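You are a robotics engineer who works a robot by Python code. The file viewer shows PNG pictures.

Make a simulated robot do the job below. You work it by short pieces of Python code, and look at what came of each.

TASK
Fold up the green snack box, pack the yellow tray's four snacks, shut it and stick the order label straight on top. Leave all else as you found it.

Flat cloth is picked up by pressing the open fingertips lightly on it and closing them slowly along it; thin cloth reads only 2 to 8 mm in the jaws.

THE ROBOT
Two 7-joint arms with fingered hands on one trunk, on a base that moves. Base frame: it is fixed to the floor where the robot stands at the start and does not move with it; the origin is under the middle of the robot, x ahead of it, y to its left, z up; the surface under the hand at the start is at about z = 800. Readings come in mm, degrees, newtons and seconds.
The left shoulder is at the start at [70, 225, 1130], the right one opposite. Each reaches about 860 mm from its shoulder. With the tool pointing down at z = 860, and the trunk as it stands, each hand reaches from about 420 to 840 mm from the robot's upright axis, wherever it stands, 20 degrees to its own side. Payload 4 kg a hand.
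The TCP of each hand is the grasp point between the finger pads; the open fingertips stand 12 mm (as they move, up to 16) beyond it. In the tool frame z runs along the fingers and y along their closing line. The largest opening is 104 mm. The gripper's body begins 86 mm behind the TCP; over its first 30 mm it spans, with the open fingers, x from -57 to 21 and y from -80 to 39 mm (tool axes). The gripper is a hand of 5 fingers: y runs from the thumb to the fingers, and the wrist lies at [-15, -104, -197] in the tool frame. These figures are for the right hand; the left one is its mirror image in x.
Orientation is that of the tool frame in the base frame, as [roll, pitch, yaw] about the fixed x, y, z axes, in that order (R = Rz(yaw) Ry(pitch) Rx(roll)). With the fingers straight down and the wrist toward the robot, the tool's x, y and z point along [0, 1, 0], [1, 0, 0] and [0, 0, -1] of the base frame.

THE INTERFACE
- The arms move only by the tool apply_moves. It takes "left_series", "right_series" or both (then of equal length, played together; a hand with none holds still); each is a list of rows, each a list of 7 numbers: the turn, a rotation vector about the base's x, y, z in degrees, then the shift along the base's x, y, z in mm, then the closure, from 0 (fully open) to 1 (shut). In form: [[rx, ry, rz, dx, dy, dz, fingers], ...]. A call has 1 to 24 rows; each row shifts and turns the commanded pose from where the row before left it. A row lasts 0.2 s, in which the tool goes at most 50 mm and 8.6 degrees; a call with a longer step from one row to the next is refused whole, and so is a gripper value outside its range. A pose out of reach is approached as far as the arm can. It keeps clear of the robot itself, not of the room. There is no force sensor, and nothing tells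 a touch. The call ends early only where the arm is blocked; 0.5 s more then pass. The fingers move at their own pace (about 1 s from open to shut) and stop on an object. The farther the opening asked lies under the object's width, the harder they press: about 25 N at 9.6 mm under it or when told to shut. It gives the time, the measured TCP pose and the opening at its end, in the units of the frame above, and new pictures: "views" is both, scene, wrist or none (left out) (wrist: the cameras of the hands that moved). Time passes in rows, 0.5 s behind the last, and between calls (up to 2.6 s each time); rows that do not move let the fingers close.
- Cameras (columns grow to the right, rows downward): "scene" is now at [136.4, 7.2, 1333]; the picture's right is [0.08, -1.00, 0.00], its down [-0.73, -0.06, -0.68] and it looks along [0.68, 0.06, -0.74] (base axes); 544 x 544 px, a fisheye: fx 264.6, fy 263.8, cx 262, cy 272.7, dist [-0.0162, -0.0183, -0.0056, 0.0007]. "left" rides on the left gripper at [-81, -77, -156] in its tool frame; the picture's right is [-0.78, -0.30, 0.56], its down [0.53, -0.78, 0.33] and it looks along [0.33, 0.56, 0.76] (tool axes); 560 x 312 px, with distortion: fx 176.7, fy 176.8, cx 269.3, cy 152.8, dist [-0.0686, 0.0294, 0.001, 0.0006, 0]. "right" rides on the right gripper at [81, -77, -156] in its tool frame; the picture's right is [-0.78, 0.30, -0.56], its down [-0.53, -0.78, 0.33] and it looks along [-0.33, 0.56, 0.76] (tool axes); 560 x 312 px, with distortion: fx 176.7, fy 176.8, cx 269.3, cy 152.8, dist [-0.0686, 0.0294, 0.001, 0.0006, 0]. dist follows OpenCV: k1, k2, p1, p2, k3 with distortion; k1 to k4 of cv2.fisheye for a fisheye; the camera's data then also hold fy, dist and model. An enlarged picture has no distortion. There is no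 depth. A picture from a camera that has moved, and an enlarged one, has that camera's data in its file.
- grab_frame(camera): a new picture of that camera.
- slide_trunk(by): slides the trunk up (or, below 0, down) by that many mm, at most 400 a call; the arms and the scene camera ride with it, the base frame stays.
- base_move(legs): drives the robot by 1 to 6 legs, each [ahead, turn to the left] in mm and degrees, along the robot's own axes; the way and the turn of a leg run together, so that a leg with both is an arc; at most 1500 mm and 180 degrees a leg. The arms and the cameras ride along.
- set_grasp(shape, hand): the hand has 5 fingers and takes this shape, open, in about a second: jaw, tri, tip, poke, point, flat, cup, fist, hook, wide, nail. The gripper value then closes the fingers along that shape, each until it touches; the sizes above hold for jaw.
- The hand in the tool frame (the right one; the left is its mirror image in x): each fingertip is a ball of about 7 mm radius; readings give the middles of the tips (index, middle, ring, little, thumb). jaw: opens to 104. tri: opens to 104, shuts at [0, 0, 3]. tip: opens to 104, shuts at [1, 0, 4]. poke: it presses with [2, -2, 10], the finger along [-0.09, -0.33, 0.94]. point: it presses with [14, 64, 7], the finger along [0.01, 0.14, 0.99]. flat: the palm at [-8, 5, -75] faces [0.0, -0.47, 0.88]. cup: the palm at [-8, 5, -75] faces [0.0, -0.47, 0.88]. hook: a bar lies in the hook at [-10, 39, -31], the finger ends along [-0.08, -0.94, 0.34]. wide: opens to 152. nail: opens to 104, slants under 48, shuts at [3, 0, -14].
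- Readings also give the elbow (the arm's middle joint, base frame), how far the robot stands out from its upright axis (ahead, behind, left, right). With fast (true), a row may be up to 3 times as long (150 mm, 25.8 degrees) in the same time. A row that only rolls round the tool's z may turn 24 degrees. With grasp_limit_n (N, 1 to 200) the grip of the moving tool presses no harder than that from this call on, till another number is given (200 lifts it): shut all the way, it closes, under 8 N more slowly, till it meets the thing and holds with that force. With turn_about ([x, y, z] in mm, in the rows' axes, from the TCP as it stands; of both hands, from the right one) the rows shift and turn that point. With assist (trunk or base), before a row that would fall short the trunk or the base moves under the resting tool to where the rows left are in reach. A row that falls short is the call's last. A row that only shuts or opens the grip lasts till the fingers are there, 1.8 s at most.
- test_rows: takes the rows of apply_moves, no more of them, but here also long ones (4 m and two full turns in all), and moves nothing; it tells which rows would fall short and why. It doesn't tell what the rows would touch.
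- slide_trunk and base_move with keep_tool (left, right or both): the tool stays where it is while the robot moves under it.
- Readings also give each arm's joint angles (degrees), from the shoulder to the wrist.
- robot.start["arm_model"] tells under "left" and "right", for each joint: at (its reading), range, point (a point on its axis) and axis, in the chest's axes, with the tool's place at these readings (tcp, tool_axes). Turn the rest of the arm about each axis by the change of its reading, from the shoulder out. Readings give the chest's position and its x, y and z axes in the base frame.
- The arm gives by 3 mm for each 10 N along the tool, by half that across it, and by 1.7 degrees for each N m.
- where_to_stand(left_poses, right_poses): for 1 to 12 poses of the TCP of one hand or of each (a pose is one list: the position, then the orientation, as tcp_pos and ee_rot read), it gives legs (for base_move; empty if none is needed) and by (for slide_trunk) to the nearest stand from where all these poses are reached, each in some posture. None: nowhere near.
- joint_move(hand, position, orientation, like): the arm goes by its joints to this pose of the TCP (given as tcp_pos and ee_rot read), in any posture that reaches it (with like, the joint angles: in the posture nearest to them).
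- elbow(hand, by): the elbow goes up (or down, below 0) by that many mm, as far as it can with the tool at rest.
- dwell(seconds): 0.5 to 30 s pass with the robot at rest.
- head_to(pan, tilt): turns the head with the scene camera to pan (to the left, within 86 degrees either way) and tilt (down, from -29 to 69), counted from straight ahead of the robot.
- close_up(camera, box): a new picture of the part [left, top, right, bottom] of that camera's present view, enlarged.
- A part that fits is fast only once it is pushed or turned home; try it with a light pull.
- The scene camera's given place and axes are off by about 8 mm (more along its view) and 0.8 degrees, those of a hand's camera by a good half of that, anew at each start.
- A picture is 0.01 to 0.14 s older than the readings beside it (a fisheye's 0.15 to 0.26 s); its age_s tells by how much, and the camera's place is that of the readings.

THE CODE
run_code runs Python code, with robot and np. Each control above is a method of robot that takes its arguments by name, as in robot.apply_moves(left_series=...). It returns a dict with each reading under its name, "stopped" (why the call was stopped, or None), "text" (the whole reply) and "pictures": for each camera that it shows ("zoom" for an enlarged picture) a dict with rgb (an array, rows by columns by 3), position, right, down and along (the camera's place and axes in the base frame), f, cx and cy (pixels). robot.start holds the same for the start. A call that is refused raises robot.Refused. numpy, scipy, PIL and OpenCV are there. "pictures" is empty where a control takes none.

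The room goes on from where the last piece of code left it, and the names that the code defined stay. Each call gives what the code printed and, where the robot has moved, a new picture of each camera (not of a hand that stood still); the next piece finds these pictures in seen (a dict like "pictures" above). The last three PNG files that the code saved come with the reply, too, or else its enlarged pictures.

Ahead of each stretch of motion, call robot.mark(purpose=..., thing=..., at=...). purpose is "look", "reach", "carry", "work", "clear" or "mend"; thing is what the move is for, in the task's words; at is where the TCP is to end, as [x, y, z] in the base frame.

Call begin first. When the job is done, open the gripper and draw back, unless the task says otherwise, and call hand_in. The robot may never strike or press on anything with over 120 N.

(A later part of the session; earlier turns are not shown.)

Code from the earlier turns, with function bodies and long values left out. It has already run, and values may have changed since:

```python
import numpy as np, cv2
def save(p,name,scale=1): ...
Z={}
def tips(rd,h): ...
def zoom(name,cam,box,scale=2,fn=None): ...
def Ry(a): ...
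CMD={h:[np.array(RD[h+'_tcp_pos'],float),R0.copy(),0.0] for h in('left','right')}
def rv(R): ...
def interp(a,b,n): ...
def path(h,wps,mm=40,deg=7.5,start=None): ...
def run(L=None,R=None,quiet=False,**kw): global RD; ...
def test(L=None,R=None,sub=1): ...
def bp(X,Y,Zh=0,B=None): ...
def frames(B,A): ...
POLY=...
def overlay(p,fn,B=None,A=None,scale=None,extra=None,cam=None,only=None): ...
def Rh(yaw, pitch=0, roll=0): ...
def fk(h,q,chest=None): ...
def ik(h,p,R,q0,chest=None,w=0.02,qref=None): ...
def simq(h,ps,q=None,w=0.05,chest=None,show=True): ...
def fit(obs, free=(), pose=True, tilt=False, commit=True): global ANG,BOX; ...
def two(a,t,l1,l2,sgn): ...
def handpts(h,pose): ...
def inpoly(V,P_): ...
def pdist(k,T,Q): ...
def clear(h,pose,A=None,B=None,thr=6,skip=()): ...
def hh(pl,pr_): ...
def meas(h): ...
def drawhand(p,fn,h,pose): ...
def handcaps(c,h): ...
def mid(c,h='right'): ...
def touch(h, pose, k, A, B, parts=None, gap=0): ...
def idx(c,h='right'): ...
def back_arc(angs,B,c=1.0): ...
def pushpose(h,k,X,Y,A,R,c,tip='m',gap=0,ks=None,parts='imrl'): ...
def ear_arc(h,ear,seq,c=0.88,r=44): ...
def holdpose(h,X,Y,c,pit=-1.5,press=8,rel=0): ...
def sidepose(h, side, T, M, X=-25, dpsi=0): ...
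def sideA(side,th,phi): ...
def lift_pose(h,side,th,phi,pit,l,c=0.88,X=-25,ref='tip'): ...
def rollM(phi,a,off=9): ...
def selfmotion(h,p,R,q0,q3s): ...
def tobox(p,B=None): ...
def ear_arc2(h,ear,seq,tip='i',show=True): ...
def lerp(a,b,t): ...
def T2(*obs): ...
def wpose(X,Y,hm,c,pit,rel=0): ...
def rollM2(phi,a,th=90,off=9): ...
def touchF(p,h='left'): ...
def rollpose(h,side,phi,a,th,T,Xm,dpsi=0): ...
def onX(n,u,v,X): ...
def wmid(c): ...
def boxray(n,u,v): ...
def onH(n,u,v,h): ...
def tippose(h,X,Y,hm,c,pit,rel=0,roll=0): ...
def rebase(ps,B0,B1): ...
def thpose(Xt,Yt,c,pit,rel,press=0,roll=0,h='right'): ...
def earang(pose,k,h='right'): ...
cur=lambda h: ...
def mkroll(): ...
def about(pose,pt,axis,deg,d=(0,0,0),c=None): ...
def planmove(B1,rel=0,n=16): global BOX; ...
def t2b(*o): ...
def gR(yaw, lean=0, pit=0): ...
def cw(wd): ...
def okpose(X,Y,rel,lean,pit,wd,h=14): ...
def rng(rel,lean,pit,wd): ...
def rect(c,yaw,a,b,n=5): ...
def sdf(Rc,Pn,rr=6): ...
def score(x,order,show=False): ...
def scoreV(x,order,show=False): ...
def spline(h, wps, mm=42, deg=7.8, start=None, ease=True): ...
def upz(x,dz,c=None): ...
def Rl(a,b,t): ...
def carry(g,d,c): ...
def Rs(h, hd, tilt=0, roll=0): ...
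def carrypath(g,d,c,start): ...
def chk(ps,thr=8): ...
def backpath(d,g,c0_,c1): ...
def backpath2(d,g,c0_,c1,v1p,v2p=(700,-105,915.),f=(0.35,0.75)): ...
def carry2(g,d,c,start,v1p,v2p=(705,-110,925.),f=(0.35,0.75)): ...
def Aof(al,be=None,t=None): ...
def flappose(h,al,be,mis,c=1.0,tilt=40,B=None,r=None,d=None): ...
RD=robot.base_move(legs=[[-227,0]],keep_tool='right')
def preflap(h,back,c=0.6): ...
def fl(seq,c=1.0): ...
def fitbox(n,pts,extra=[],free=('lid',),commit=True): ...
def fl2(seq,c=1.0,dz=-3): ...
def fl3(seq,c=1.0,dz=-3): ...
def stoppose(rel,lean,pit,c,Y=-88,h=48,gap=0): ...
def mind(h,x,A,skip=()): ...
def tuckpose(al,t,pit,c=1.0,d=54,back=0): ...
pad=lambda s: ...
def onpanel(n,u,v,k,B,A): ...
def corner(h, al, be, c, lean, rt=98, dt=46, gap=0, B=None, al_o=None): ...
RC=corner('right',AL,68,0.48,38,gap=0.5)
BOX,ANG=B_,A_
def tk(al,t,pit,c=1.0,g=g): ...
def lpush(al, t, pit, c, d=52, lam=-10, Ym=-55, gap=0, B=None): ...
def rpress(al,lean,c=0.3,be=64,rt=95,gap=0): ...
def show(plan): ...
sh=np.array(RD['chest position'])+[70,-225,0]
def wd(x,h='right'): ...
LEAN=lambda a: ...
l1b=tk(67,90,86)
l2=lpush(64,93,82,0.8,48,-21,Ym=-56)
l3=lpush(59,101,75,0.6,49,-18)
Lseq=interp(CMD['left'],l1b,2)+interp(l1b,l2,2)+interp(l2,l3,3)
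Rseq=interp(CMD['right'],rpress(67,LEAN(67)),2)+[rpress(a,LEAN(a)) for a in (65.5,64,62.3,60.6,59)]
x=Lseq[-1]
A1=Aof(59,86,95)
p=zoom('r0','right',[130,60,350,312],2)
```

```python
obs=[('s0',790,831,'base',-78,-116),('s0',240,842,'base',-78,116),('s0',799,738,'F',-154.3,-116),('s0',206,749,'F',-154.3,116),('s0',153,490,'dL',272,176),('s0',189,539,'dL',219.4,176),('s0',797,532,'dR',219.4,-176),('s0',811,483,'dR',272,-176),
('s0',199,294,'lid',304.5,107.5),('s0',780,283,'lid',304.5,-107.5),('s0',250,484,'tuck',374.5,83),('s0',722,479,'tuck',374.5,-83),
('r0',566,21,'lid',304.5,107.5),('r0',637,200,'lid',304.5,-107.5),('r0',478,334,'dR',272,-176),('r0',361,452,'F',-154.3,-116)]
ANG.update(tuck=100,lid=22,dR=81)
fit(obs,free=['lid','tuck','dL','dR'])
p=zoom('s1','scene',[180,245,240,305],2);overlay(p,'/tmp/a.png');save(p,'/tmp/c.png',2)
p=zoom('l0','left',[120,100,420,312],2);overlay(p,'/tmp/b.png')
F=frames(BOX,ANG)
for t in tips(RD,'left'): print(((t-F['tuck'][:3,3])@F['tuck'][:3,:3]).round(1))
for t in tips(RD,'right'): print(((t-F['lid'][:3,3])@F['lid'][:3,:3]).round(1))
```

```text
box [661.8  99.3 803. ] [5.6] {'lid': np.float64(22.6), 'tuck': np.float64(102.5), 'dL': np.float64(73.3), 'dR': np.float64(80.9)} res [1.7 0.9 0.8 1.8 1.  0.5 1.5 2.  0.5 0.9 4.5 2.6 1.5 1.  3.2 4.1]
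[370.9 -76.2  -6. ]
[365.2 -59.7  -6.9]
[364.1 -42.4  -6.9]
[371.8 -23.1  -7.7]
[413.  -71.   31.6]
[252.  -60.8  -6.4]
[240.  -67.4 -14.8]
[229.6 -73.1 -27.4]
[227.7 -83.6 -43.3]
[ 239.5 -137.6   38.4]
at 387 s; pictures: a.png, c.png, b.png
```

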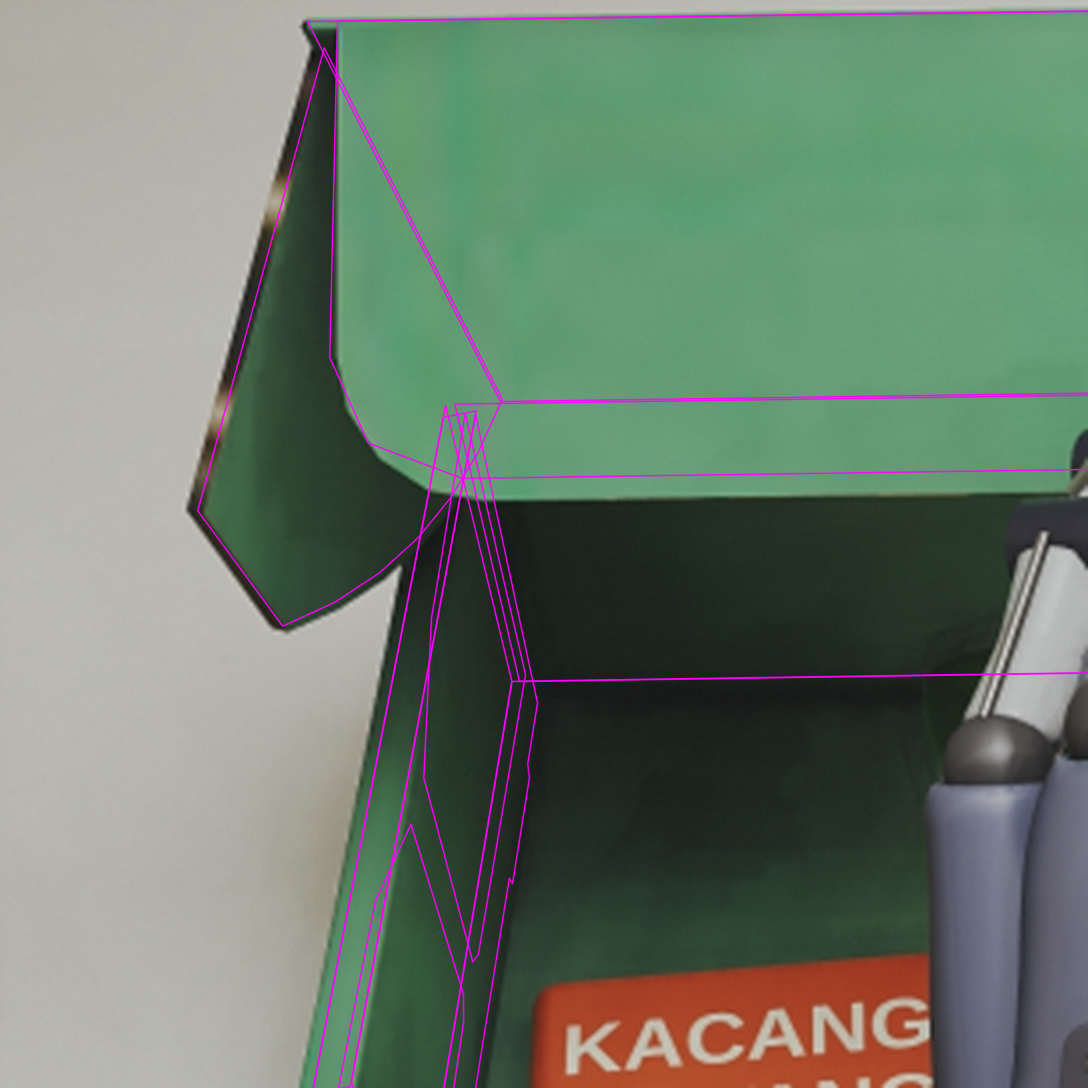

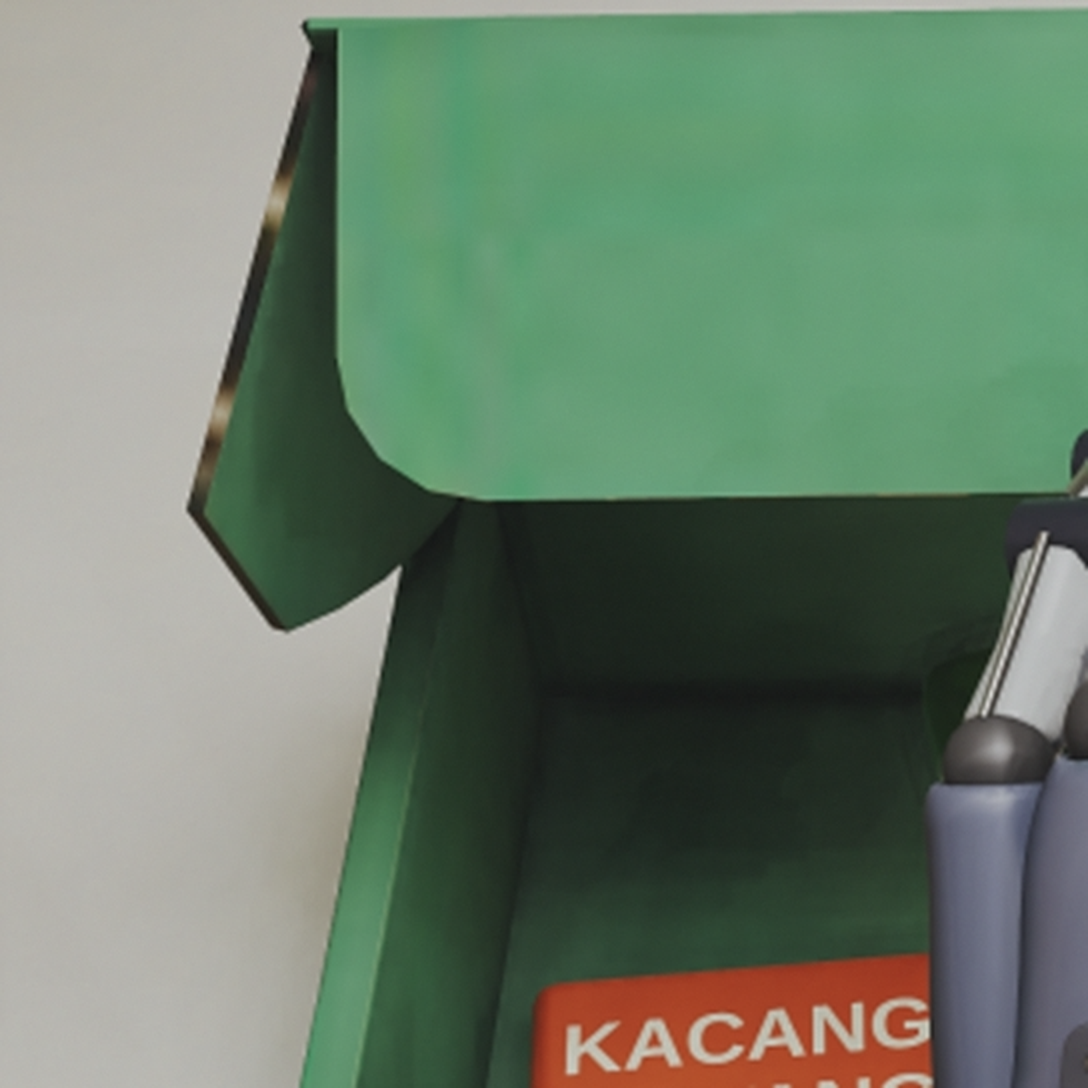

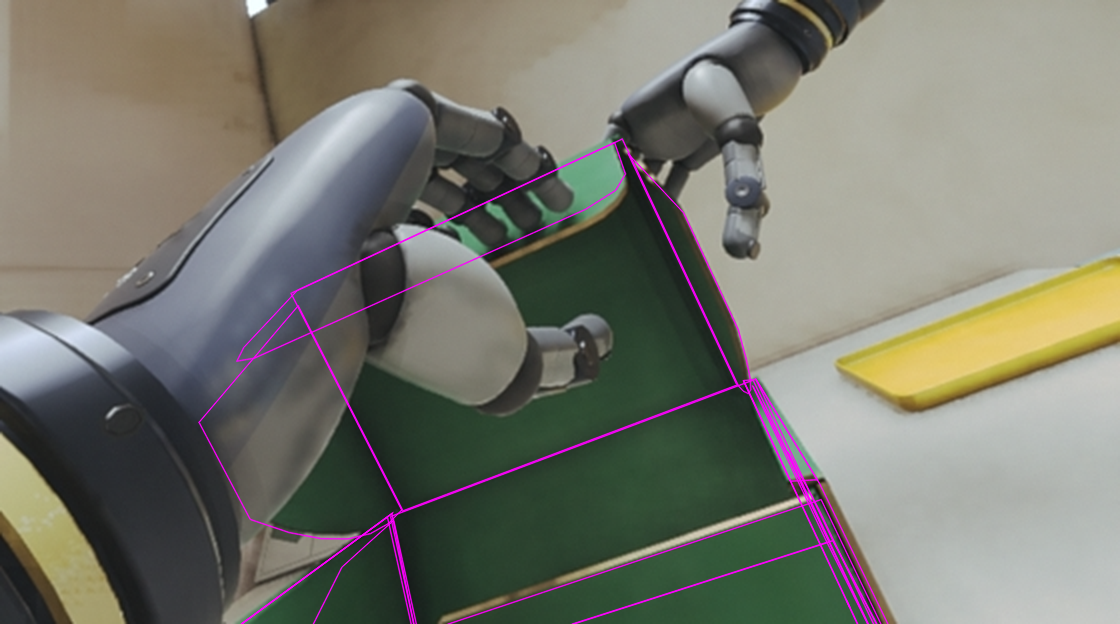

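```python
POLY['tuck']=[(304.5,-103),(358,-103),(372,-97),(378.5,-83),(378.5,83),(372,97),(358,103),(304.5,103)]
def lflap(al,be,pit=55,rel=-58,c=0.6,r=98,d=48,gap=0,B=None):
    B=B or BOX;F=frames(B,Aof(al,be))['dL'];R=Rh(B[1]+rel,pit)
    N,Q,rr=handpts('left',[np.zeros(3),R,c]);m=np.array([n in('i3','m3','r3') for n in N]);Qt=Q@F[:3,:3]
    ti=(R@np.array([-6,7+52*(1-c),3.5]))@F[:3,:3]
    loc=np.array([156+r-ti[0],107+d-ti[1],-1.8-gap-(Qt[m,2]+rr[m]).max()])
    return [F[:3,3]+F[:3,:3]@loc,R,c]
print(tobox(CMD['left'][0]).round())
l0=CMD['left']
w1=[bp(-88,-45,172),Rh(BOX[1]-16,72),0.6];w2=[bp(-92,85,160),Rh(BOX[1]-36,63),0.6];w2b=[bp(-62,152,148),Rh(BOX[1]-50,57),0.6]
w3=lflap(71,73,gap=6)
Lseq=spline('left',[w1,w2,w2b,w3],mm=40,deg=7.5)
for i,x in enumerate(Lseq):
    print(i,tobox(x[0]).round(),clear('left',x,Aof(71,73,70),thr=12))
r1=corner('right',71,80,0.3,44,rt=95,gap=0)
print(wd(r1),clear('right',r1,Aof(71,78,70)),(r1[0]-CMD['right'][0]).round(),rv(r1[1]@CMD['right'][1].T).round())
for al,be in((70,95),(62,95),(52,95),(42,95)):
    l=lflap(al,be);r=corner('right',al,be,0.3,LEAN(al)+1,rt=95)
    print(al,tobox(l[0]).round(),round(wd(r)),hh(l,r),'\n  L',clear('left',l,Aof(al,be,65),thr=10),'\n  R',clear('right',r,Aof(al,be,65),thr=10))
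simq('left',Lseq[::2]+[lflap(70,95),lflap(42,95)]);
```

```text
[-43. -71. 155.]
0 [-76. -57. 168.] 
1 [-92. -29. 171.] 
2 [-95.   8. 168.] 
3 [-94.  46. 165.] 
4 [-92.  84. 160.] 
5 [-83. 120. 155.] 
6 [-66. 149. 149.] 
7 [-35. 156. 142.] dL:i3(out)5,m3(out)12
8 [  3. 155. 136.] dL:i3(out)6,i2(out)12
592.500526104525 lid:i3(out)1 | dR:t2(out)-1 [-1. 11. 10.] [ -4.   4. -11.]
70 [ -5. 131. 133.] 580 i3-i3 154 
  L dL:i3(out)0,i2(out)6,m3(out)8 
  R lid:i3(out)1,m3(out)9 | dR:t2(out)1
62 [-15. 131. 121.] 572 i3-i3 154 
  L dL:i3(out)0,i2(out)5,m3(out)8 
  R lid:i3(out)1,m3(out)8 | dR:t2(out)1
52 [-25. 131. 105.] 568 i3-i3 154 
  L dL:i3(out)0,i2(out)5,m3(out)8 
  R lid:i3(out)1,m3(out)7 | dR:t2(out)0
42 [-31. 131.  87.] 567 i3-i3 154 
  L dL:i3(out)0,i2(out)5,m3(out)8 
  R lid:i3(out)1,m3(out)6 | dR:t2(out)0
0 [ 20.  29. -67. 112. -83. -60. 102.] 0.0 [254. 370. 932.]
1 [ 19.  49. -66. 123. -78. -51. 110.] 0.0 [229. 464. 996.]
2 [ 23.  69. -67. 122. -91. -41. 141.] 0.1 [ 206.  526. 1086.]
3 [  96.   70. -147.  110. -101.  -54.  172.] 12.0 [ 273.  530. 1205.]
4 [  96.   59. -147.  100.  -96.  -53.  172.] 57.7 [ 325.  503. 1211.]
5 [  95.   57. -147.  101.  -96.  -54.  172.] 47.7 [ 336.  496. 1210.]
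6 [  88.   55. -147.   97.  -99.  -60.  172.] 39.1 [ 343.  490. 1184.]
at 387 s; pictures: none, as the robot has not moved
```

```python
def tryend(wps,tag):
    S=spline('left',wps,mm=40,deg=7.5);q=np.array(RD['left_joint angles']);em=0;ey=0;q7=0
    for x in S:
        q,e=ik('left',x[0],x[1],q,None,w=0.05);em=max(em,e);el=fk('left',q,None)[2][3];ey=max(ey,el[1]);q7=max(q7,abs(q[6]))
    print(tag,len(S),'emax %.1f'%em,'elbow y max %.0f'%ey,'q7max %.0f'%q7,q.round(),el.round())
    return S
for rel,pit in[(-20,50),(-30,40),(-40,30),(-30,55),(-45,20),(-60,25)]:
    e=lflap(71,73,pit,rel,gap=6);l0=CMD['left']
    w=[[bp(-88,-45,172),Rl(l0[1],e[1],0.12),0.6],[bp(-92,85,160),Rl(l0[1],e[1],0.55),0.6],[bp(-62,152,148),Rl(l0[1],e[1],0.85),0.6],e,lflap(70,95,pit,rel),lflap(42,95,pit,rel)]
    tryend(w,(rel,pit));print('    ',clear('left',w[-2],Aof(70,95,65),thr=8),'//',clear('left',w[-1],Aof(42,95,65),thr=8))
e=corner('left',71,73,0.4,44,gap=3)
w=[[bp(-88,-45,172),Rl(l0[1],e[1],0.12),0.6],[bp(-92,85,180),Rl(l0[1],e[1],0.55),0.5],[bp(-20,160,180),Rl(l0[1],e[1],0.85),0.4],e,corner('left',70,95,0.4,44),corner('left',42,95,0.4,25)]
tryend(w,'corner');
e=[bp(-30,115,165),Rs('left',BOX[1]-35,30),0.4]
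w=[[bp(-88,-45,172),Rl(l0[1],e[1],0.12),0.6],[bp(-92,85,160),Rl(l0[1],e[1],0.7),0.5],e,[bp(-50,100,120),Rs('left',BOX[1]-35,20),0.4]]
tryend(w,'V');
```

```text
(-20, 50) 10 emax 0.0 elbow y max 530 q7max 119 [ 20.  62. -62. 116. -61. -41. 116.] [ 212.  508. 1052.]
     dL:i3(out)0,i2(out)1 // eFL:t2(out)6 | SL:t2(out)3,t1(out)8 | dL:i2(out)-0,i3(out)0,i1(out)7
(-30, 40) 11 emax 0.1 elbow y max 542 q7max 120 [ 29.  69. -65. 116. -46. -24. 110.] [ 220.  526. 1095.]
     dL:i2(out)-0,i3(out)0 // dL:i2(out)-1,i3(out)0,i1(out)3
(-40, 30) 11 emax 0.3 elbow y max 546 q7max 111 [ 61.  73. -92. 113. -25. -10.  98.] [ 248.  534. 1151.]
     dL:i2(out)-1,i3(out)0 // dL:i2(out)-1,i1(out)-1,i3(out)0,m1(out)8
(-30, 55) 11 emax 0.0 elbow y max 536 q7max 145 [ 22.  64. -64. 108. -89. -35. 144.] [ 213.  513. 1063.]
     dL:i3(out)0,i2(out)3 // SL:t2(out)7 | dL:i3(out)0,i2(out)2
(-45, 20) 12 emax 0.7 elbow y max 547 q7max 102 [  76.   71. -103.  111.   61.  -11.   17.] [ 266.  531. 1175.]
     dL:i2(out)-1,i3(out)0,m1(out)4,m2(out)5 // lid:m1(in)3,m2(in)4,i1(in)5,i2(in)6 | dL:i1(out)-4,i2(out)-3,i3(out)0,m1(out)3
(-60, 25) 12 emax 0.3 elbow y max 541 q7max 130 [ 30.  63. -44.  99. -67.  34. 125.] [ 240.  513. 1078.]
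     dL:i2(out)-1,i3(out)0,m1(out)2,m2(out)3 // lid:m1(in)1,m2(in)2,i1(in)8 | dL:i1(out)-1,i2(out)-1,i3(out)0,m1(out)1
corner 16 emax 0.2 elbow y max 547 q7max 146 [ 49.  54. -63.  78. -28.  48. 111.] [ 311.  481. 1079.]
V 13 emax 0.0 elbow y max 429 q7max 145 [ -0.  36. -34. 124. -35. -61. 145.] [163. 410. 935.]
at 387 s; pictures: none, as the robot has not moved
```

```python
LP,LR=54,-28
e=lflap(71,73,LP,LR,gap=6);l0=CMD['left']
w=[[bp(-88,-45,172),Rl(l0[1],e[1],0.12),0.6],[bp(-94,85,160),Rl(l0[1],e[1],0.55),0.6],[bp(-62,152,148),Rl(l0[1],e[1],0.85),0.6],e]
Lseq=spline('left',w,mm=38,deg=7.5)
for i,x in enumerate(Lseq): print(i,tobox(x[0]).round(),clear('left',x,Aof(71,73,70),thr=12))
r1=corner('right',70,79,0.3,43,rt=95,gap=0)
Rseq=interp(CMD['right'],r1,4)
r=test(L=Lseq,R=Rseq)
if 'every row' in r['text']:
    robot.mark(purpose='reach',thing='green snack box left dust flap',at=[float(v) for v in e[0]])
    run(L=Lseq,R=Rseq)
    A1=Aof(70,75,65)
    p=zoom('s0','scene',[170,200,330,360],2);overlay(p,'/tmp/a.png',A=A1)
    p=zoom('r0','right',[130,60,350,312],2);overlay(p,'/tmp/b.png',A=A1)
    p=zoom('l0','left',[160,60,460,312],2);overlay(p,'/tmp/c.png',A=A1)
```

```text
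0 [-74. -58. 167.] 
1 [-92. -30. 171.] 
2 [-96.   6. 169.] 
3 [-96.  41. 165.] 
4 [-95.  77. 161.] 
5 [-88. 111. 157.] 
6 [-73. 143. 152.] 
7 [-42. 152. 143.] dL:i3(out)5
8 [ -6. 150. 137.] dL:i3(out)6,i2(out)8
every row is in reach
left fingertips at the last pose, as now bent (base frame): [[656.0, 236.0, 961.0], [664.0, 251.0, 961.0], [666.0, 267.0, 964.0], [664.0, 286.0, 972.0], [627.0, 254.0, 915.0]]
right fingertips at the last pose, as now bent (base frame): [[718.0, 51.0, 977.0], [731.0, 43.0, 967.0], [747.0, 36.0, 962.0], [762.0, 25.0, 966.0], [677.0, -24.0, 954.0]]
left tcp [640.4 250.5 939.6] err [-0.4  2.8 -0.1] rot err [-0.1 -0.3  0. ] w 41.3 elbow [212.6, 524.6, 1083.3] q [23.4, 67.9, -56.8, 110.3, -79.5, -28.1, 140.8]
right tcp [700.9   9.7 965.9] err [-2.9  0.3 -0.8] rot err [0.2 0.  0.4] w 71.8 elbow [443.6, -300.6, 1080.1] q [64.3, 16.3, -54.9, 53.9, 106.1, -66.7, -30.3]
at 390 s; pictures: scene, right, left, a.png, b.png, c.png
```

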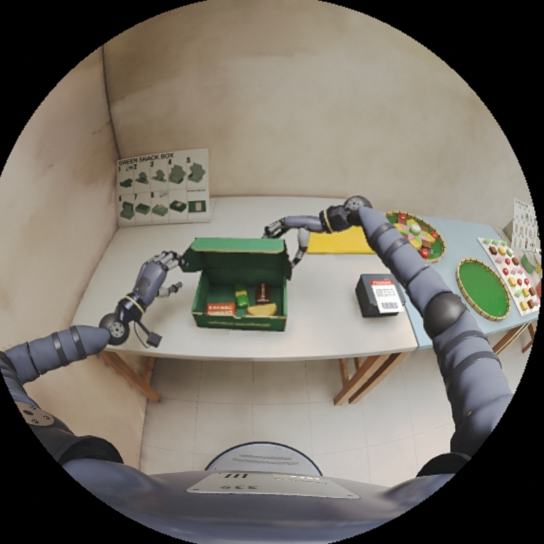

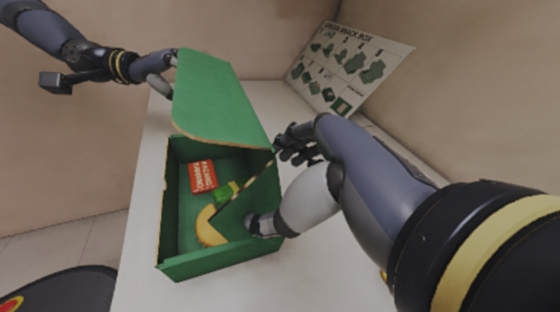

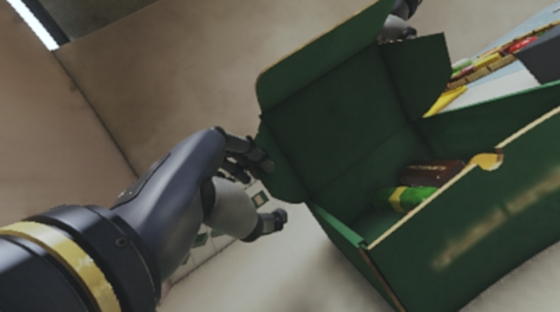

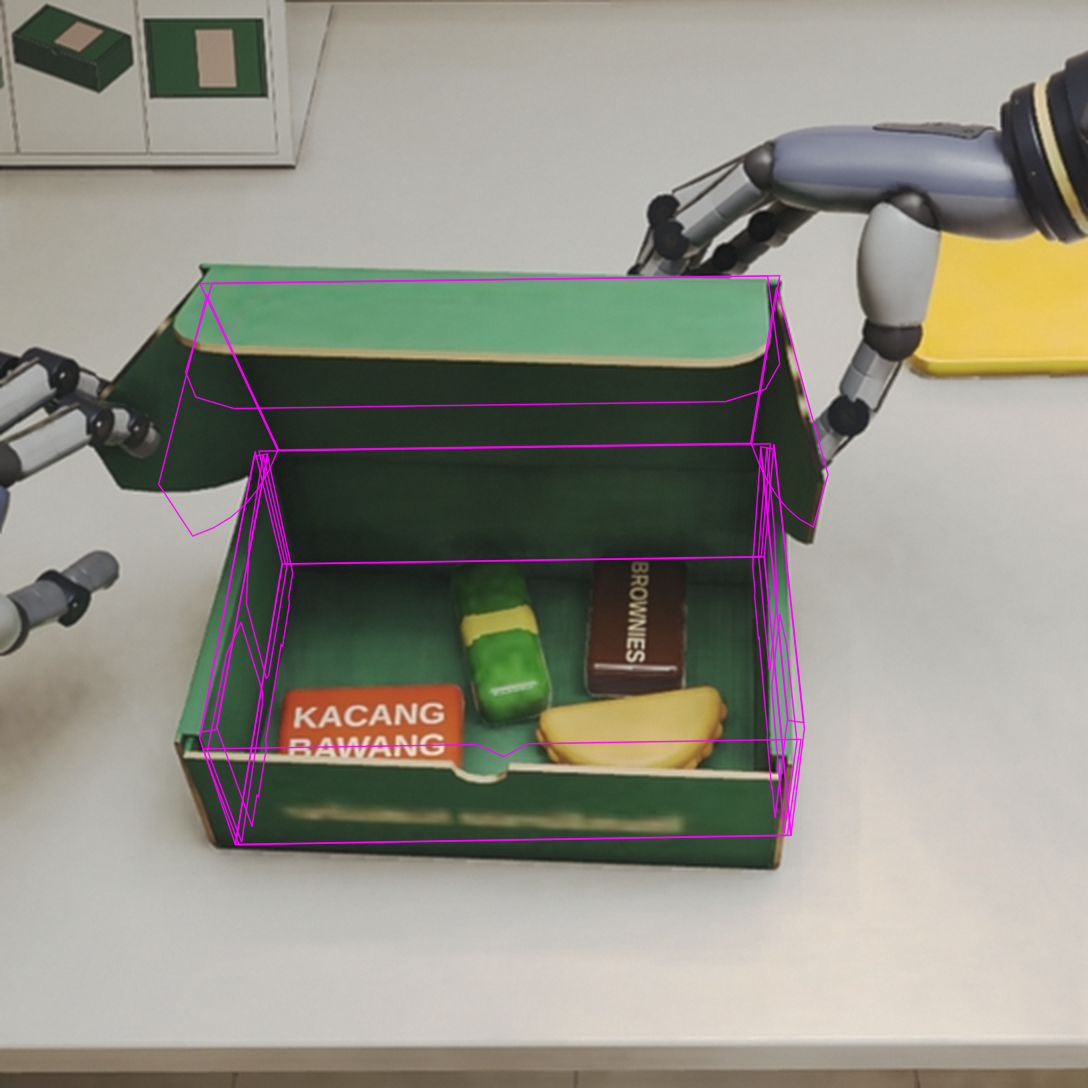

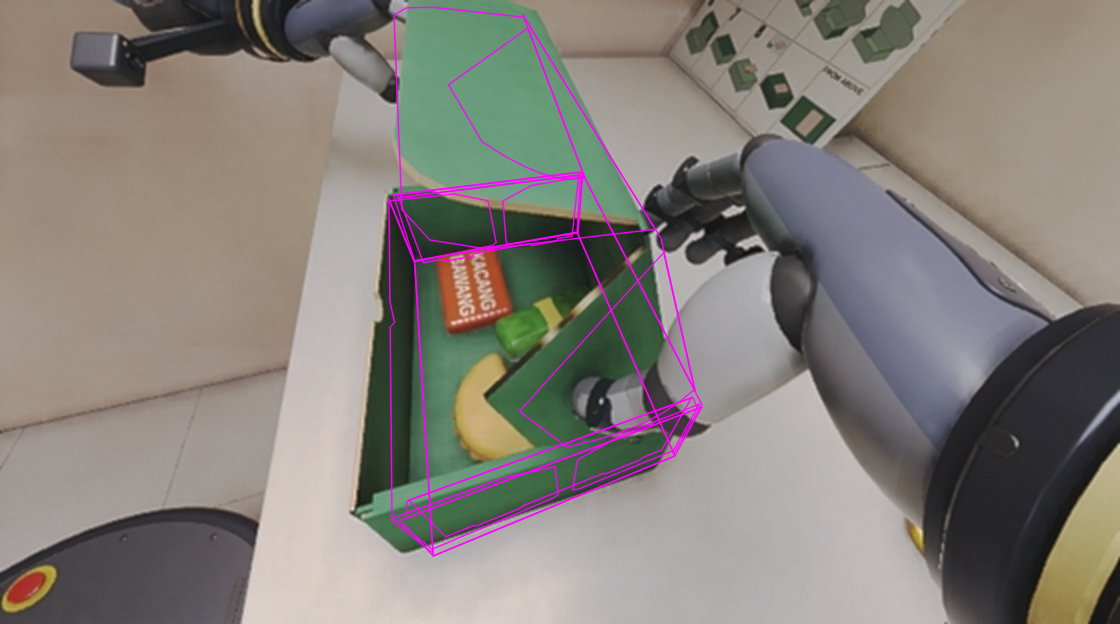

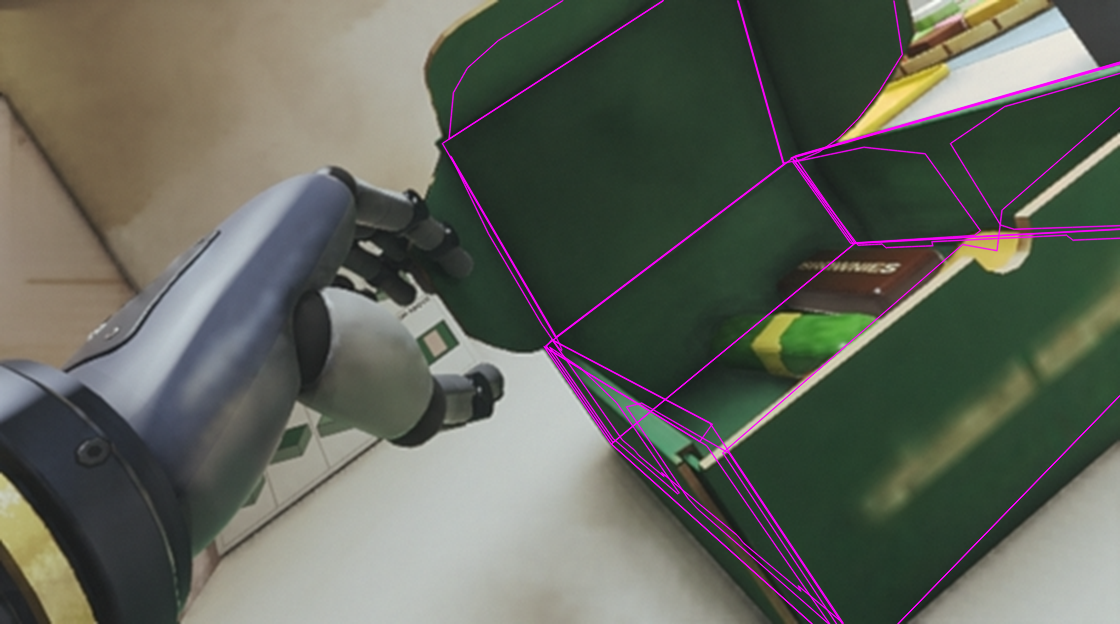

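```python
obs=[('s0',775,868,'base',-78,-116),('s0',220,847,'base',-78,116),('s0',780,776,'F',-154.3,-116),('s0',186,754,'F',-154.3,116),('s0',121,486,'dL',219.4,176),('s0',811,542,'dR',219.4,-176),('s0',823,487,'dR',272,-176),
('s0',200,267,'lid',304.5,107.5),('s0',780,280,'lid',304.5,-107.5),('s0',220,349,'tuck',378.5,83),('s0',715,364,'tuck',378.5,-83),
('r0',650,218,'lid',304.5,-107.5),('r0',485,396,'dR',272,-176),('r0',352,509,'F',-154.3,-116),('l0',437,143,'lid',304.5,107.5),('l0',703,466,'F',-154.3,116),('l0',902,55,'dR',219.4,-176)]
ANG.update(tuck=50,lid=18,dR=78,dL=35)
fit(obs,free=['lid','tuck','dL','dR'])
overlay(Z['s0'],'/tmp/a.png');overlay(Z['l0'],'/tmp/b.png')
F=frames(BOX,ANG)
for t in tips(RD,'left'): print(((t-F['dL'][:3,3])@F['dL'][:3,:3]-[156,107,0]).round(1))
for t in tips(RD,'right'): print(((t-F['lid'][:3,3])@F['lid'][:3,:3]-[156,0,0]).round(1))
print(180-ANG['B']-ANG['lid'],clear('left',CMD['left'],thr=10),'/',clear('right',CMD['right'],thr=10))
```

```text
box [653.9 101.3 803. ] [2.2] {'lid': np.float64(17.0), 'tuck': np.float64(56.8), 'dL': np.float64(48.0), 'dR': np.float64(76.2)} res [ 1.9  0.8  2.5  1.9  0.3  2.3  3.2  1.2  0.9  2.1  0.9  4.7  0.1  3.9  0.3  1.7 19.1]
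[95.9 53.7 10.2]
[93.2 59.  -6.5]
[ 95.2  65.1 -22.2]
[103.4  78.1 -35.7]
[60.3 96.1 22.4]
[ 95.3 -54.4  -9.1]
[ 84.  -61.7 -20.6]
[ 74.4 -69.2 -32.8]
[ 73.9 -81.1 -47.9]
[  87.3 -127.1   38.3]
73.65698224449 dL:m3(out)-4,m2(out)-3,i2(in)3,i3(in)4 / lid:i3(out)5 | dR:t2(out)2
at 390 s; pictures: a.png, b.png
```

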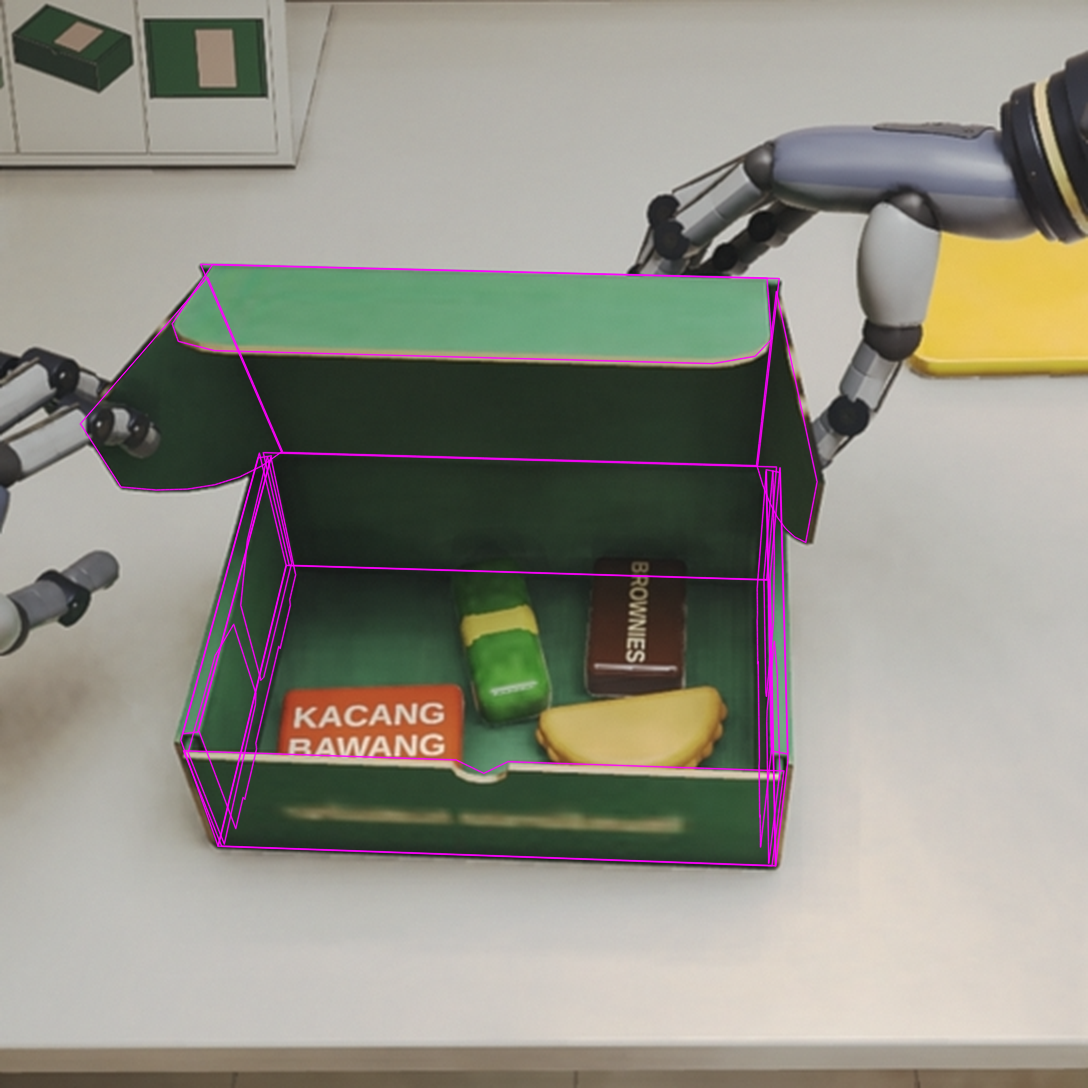

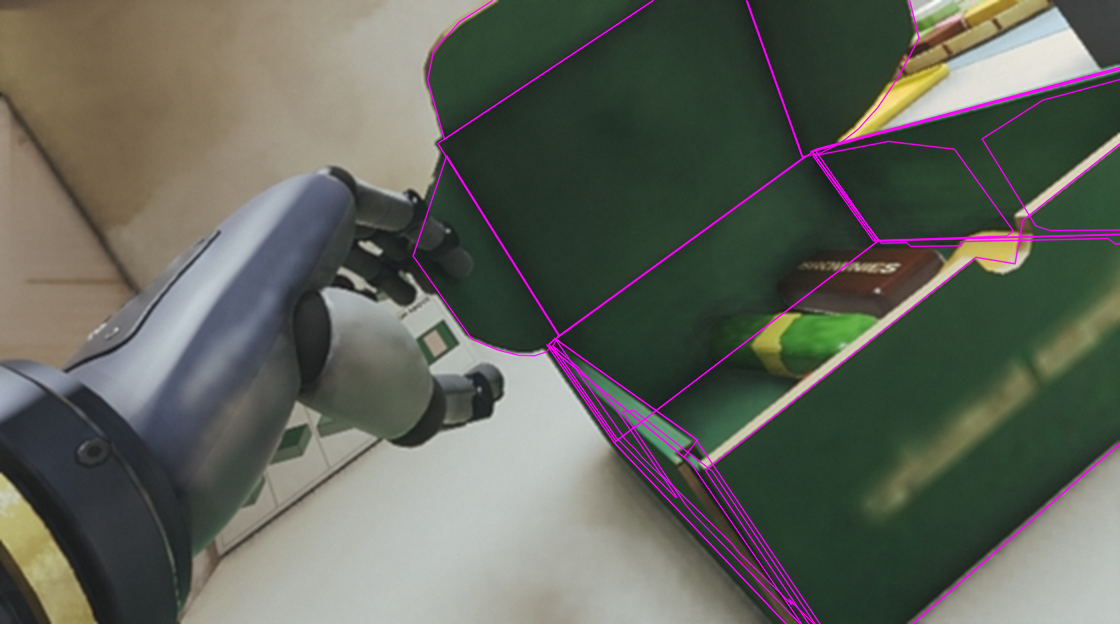

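```python
obs=obs[:-1];fit(obs,free=['lid','tuck','dL','dR'])
F=frames(BOX,ANG)['dL'];ed=F[:3,1];en=F[:3,2]
l0=CMD['left'];LR=-27;al=73.5
e=lflap(al,48,LP,LR,gap=3,d=52)
m1=[l0[0]+ed*26,l0[1],0.6];m2=[e[0]+ed*26-en*3,e[1],0.6]
seqa=path('left',[m1,m2,e],mm=16)
for x in seqa: print(tobox(x[0]).round(),clear('left',x,thr=8))
bes=[57,67,77,86,95]
seqb=[lflap(al-0.4*(i+1),b,LP,LR,d=52-i*0.8) for i,b in enumerate(bes)]
for i,(x,b) in enumerate(zip(seqb,bes)): print(b,tobox(x[0]).round(),clear('left',x,Aof(al-0.4*(i+1),b,57),thr=6))
Rb=[corner('right',al-0.4*(i+1),b,0.3,42,rt=95,gap=1.5) for i,b in enumerate([77,80,85,90,95])]
print([(x[0]-CMD['right'][0]).round() for x in Rb],[rv(x[1]@CMD['right'][1].T).round() for x in Rb[:1]],wd(Rb[0]))
Lseq=seqa+seqb;Rseq=[CMD['right']]*(len(seqa)-1)+interp(CMD['right'],Rb[0],2)+Rb[1:]
simq('left',Lseq[::2]);r=test(L=Lseq,R=Rseq)
```

```text
box [653.2 101.2 803. ] [2.] {'lid': np.float64(16.7), 'tuck': np.float64(57.1), 'dL': np.float64(48.1), 'dR': np.float64(74.9)} res [1.6 0.4 1.7 1.9 0.  0.6 2.3 1.6 0.6 2.1 0.8 4.9 1.6 3.8 0.4 2. ]
[-17. 155. 134.] dL:m3(out)-4,m2(out)-3,i2(in)3,i3(in)4
[-26. 164. 131.] dL:m3(out)7,m2(out)7,i3(in)7
[-18. 174. 135.] dL:i3(out)1,i2(out)4
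[ -9. 184. 138.] 
[ -1. 175. 140.] dL:i2(out)4,i3(out)4
[  7. 165. 143.] dL:i2(out)3,i3(out)3
57 [ -1. 157. 140.] dL:i3(out)0,i2(out)1
67 [ -6. 149. 138.] dL:i3(out)0,i2(out)1
77 [-10. 141. 137.] dL:i3(out)0,i2(out)2
86 [-12. 133. 136.] dL:i3(out)0,i2(out)2
95 [-13. 126. 135.] dL:i3(out)0,i2(out)2
[array([-9., -2.,  3.]), array([-10.,  -0.,   2.]), array([-11.,   3.,   2.]), array([-12.,   6.,   1.]), array([-14.,  10.,   1.])] [array([ 1.,  4., -4.])] 580.3882481656651
0 [ 22.  70. -57. 111. -81. -29. 143.] 0.0 [ 208.  527. 1094.]
1 [ 23.  72. -58. 109. -89. -29. 153.] 0.0 [ 203.  533. 1108.]
2 [ 26.  71. -58. 106. -93. -26. 158.] 0.0 [ 212.  530. 1104.]
3 [ 26.  69. -58. 108. -88. -25. 151.] 0.0 [ 216.  526. 1095.]
4 [ 25.  68. -58. 110. -84. -26. 145.] 0.0 [ 216.  524. 1089.]
5 [ 25.  67. -59. 111. -79. -27. 139.] 0.0 [ 220.  520. 1081.]
every row is in reach
left fingertips at the last pose, as now bent (base frame): [[650.0, 214.0, 959.0], [657.0, 229.0, 959.0], [662.0, 245.0, 961.0], [660.0, 263.0, 970.0], [621.0, 234.0, 913.0]]
right fingertips at the last pose, as now bent (base frame): [[710.0, 57.0, 976.0], [722.0, 49.0, 968.0], [736.0, 40.0, 962.0], [750.0, 27.0, 964.0], [659.0, -10.0, 955.0]]
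at 390 s; pictures: scene
```

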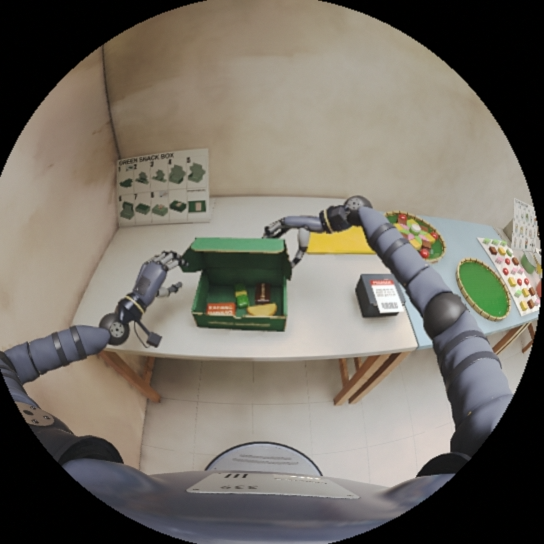

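```python
e=lflap(al,48,LP,LR,gap=5,d=52)
m1=[l0[0]+ed*36,l0[1],0.6];m2=[e[0]+ed*33-en*4,e[1],0.6]
seqa=path('left',[m1,m2,e],mm=19)
for x in seqa: print(tobox(x[0]).round(),clear('left',x,thr=8))
Lseq=seqa+seqb;Rseq=[CMD['right']]*(len(seqa)-1)+interp(CMD['right'],Rb[0],2)+Rb[1:]
robot.mark(purpose='mend',thing='green snack box left dust flap',at=[float(v) for v in seqb[-1][0]])
run(L=Lseq,R=Rseq)
print([l for l in RD['text'].split('\n') if 'reach' in l or 'short' in l])
A1=Aof(71.5,92,57)
p=zoom('s0','scene',[170,200,330,360],2);overlay(p,'/tmp/a.png',A=A1)
p=zoom('r0','right',[130,60,350,312],2);overlay(p,'/tmp/b.png',A=A1)
p=zoom('l0','left',[160,30,500,312],2);overlay(p,'/tmp/c.png',A=A1)
```

```text
[-20. 159. 133.] dL:m3(out)-1,m2(out)-0,i2(in)4,i3(in)4
[-33. 171. 129.] 
[-23. 181. 133.] 
[-12. 191. 137.] 
[ -2. 179. 140.] dL:i3(out)7,i2(out)7
[  9. 166. 143.] dL:i2(out)5,i3(out)5
left tcp [635.1 227.4 938.3] err [-0.3  1.   0.5] rot err [-0.2  0.1  0.2] w 41.3 elbow [219.0, 520.3, 1078.5] q [24.6, 66.5, -58.2, 111.5, -78.6, -27.1, 138.6]
right tcp [688.8  19.9 967.1] err [-1.5  0.7 -0.4] rot err [-0.4  0.2  0.5] w 76.0 elbow [431.1, -323.9, 1065.0] q [60.9, 20.4, -55.7, 65.3, 102.5, -58.8, -17.5]
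[]
at 393 s; pictures: scene, right, left, a.png, b.png, c.png
```

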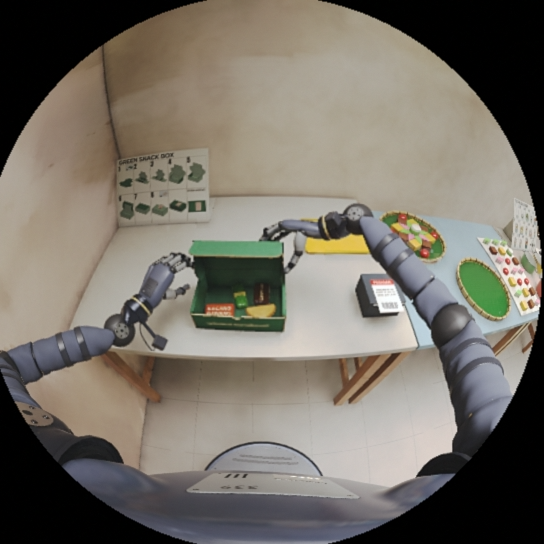

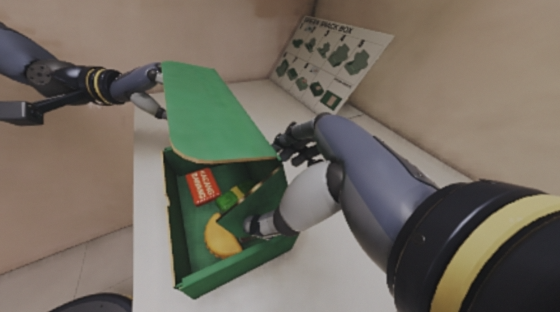

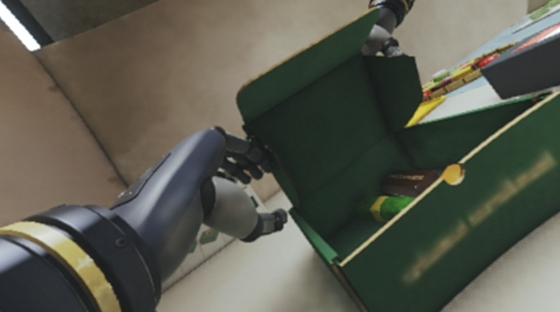

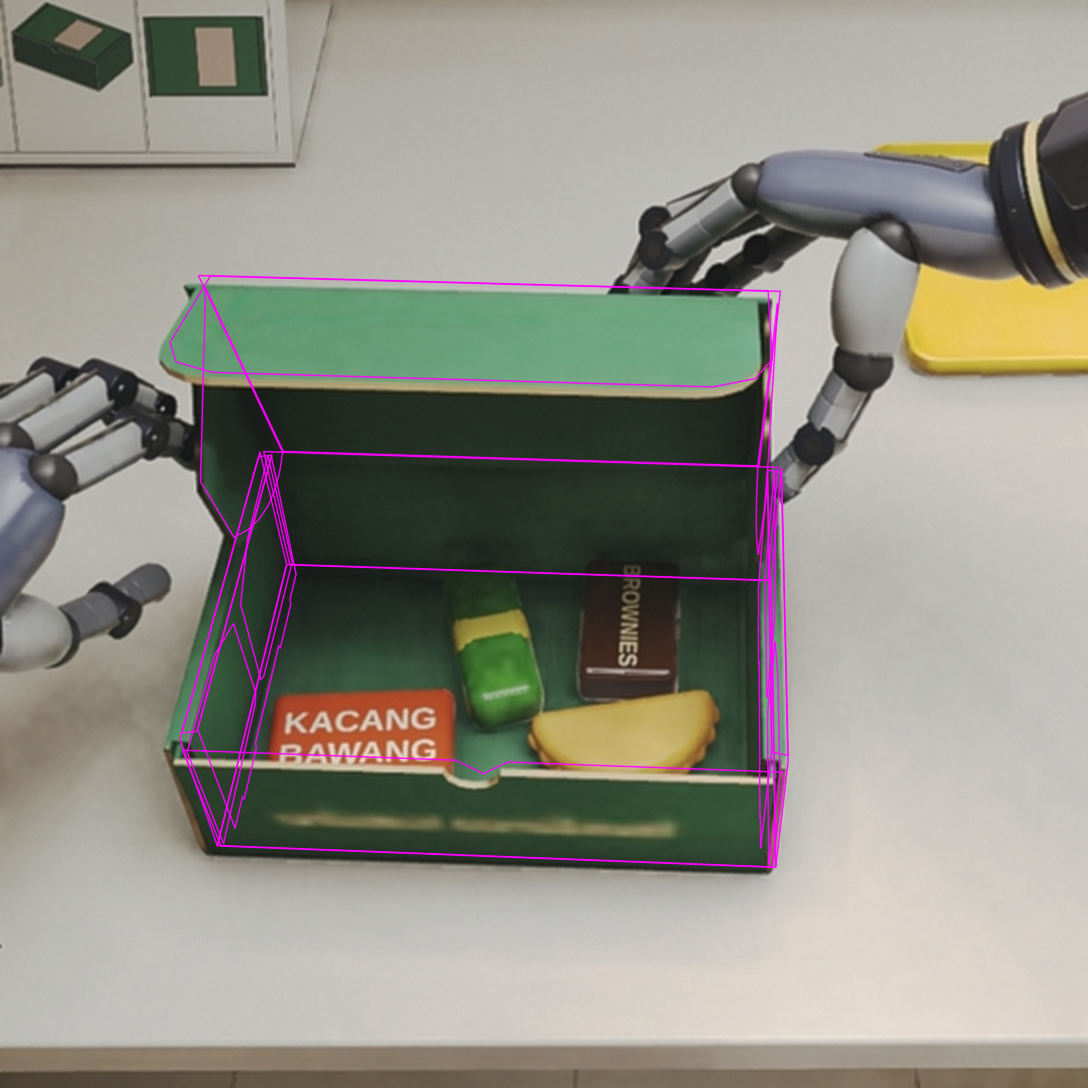

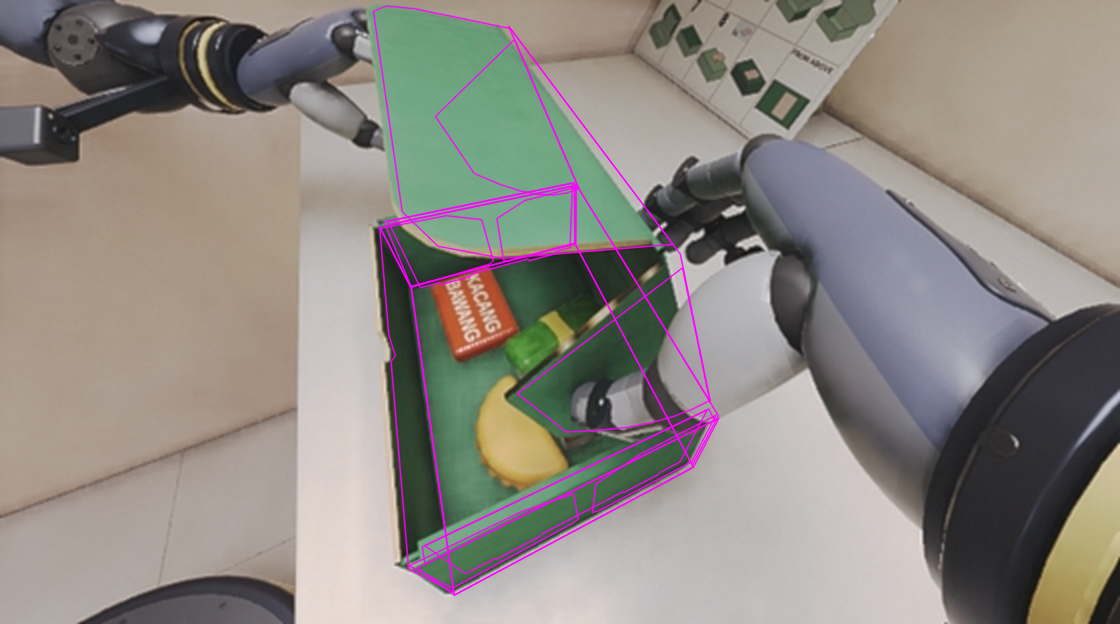

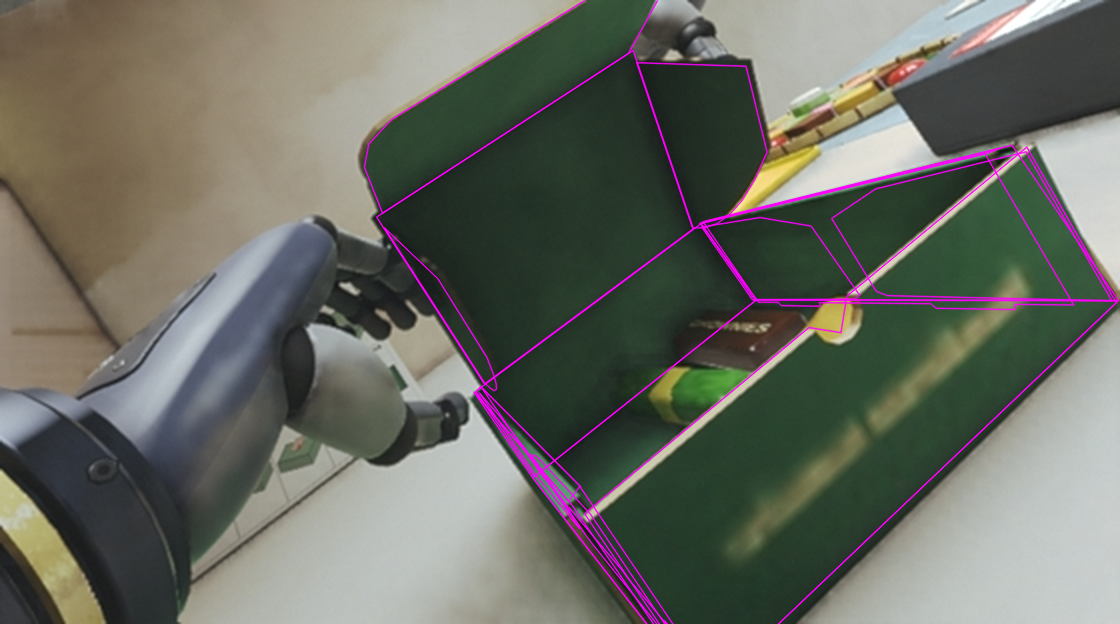

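```python
obs=[('s0',769,872,'base',-78,-116),('s0',210,853,'base',-78,116),('s0',772,781,'F',-154.3,-116),('s0',175,762,'F',-154.3,116),('s0',198,487,'dL',272,176),('s0',227,540,'dL',219.4,176),
('s0',185,286,'lid',304.5,107.5),('s0',770,299,'lid',304.5,-107.5),('s0',205,384,'tuck',378.5,83),('s0',706,396,'tuck',378.5,-83),
('r0',663,247,'lid',304.5,-107.5),('r0',508,397,'dR',272,-176),('r0',397,561,'F',-154.3,-116),('l0',373,217,'lid',304.5,107.5),('l0',585,520,'F',-154.3,116),('l0',751,61,'dR',272,-176),('l0',770,148,'dR',219.4,-176),('l0',432,270,'dL',272,176)]
ANG.update(tuck=57,lid=19,dR=90,dL=92)
fit(obs,free=['lid','tuck','dL','dR'])
F=frames(BOX,ANG)
print(((tips(RD,'left')[0]-F['dL'][:3,3])@F['dL'][:3,:3]-[156,107,0]).round(1),((tips(RD,'right')[4]-F['dR'][:3,3])@F['dR'][:3,:3]-[156,-107,0]).round(1),((tips(RD,'right')[0]-F['lid'][:3,3])@F['lid'][:3,:3]-[156,0,0]).round(1))
print(180-ANG['B']-ANG['lid'],clear('left',CMD['left'],thr=10),'/',clear('right',CMD['right'],thr=10))
p=zoom('s1','scene',[180,245,240,305],1);overlay(p,'/tmp/a.png');overlay(Z['s0'],'/tmp/b.png')
```

```text
box [649.1 104.1 803. ] [2.2] {'lid': np.float64(18.8), 'tuck': np.float64(58.9), 'dL': np.float64(93.8), 'dR': np.float64(89.4)} res [1.9 0.9 1.8 1.7 1.  1.6 2.3 1.5 1.2 1.  1.4 0.3 3.1 1.1 2.7 0.4 1.8 4.1]
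[96.3 45.3 -6. ] [ 93.5 -47.1  -8.7] [ 96.8 -49.4 -10.7]
71.82861703659457 dL:i3(out)-4,i2(out)-2 / lid:i3(out)5 | dR:t2(out)-1
at 393 s; pictures: a.png, b.png
```

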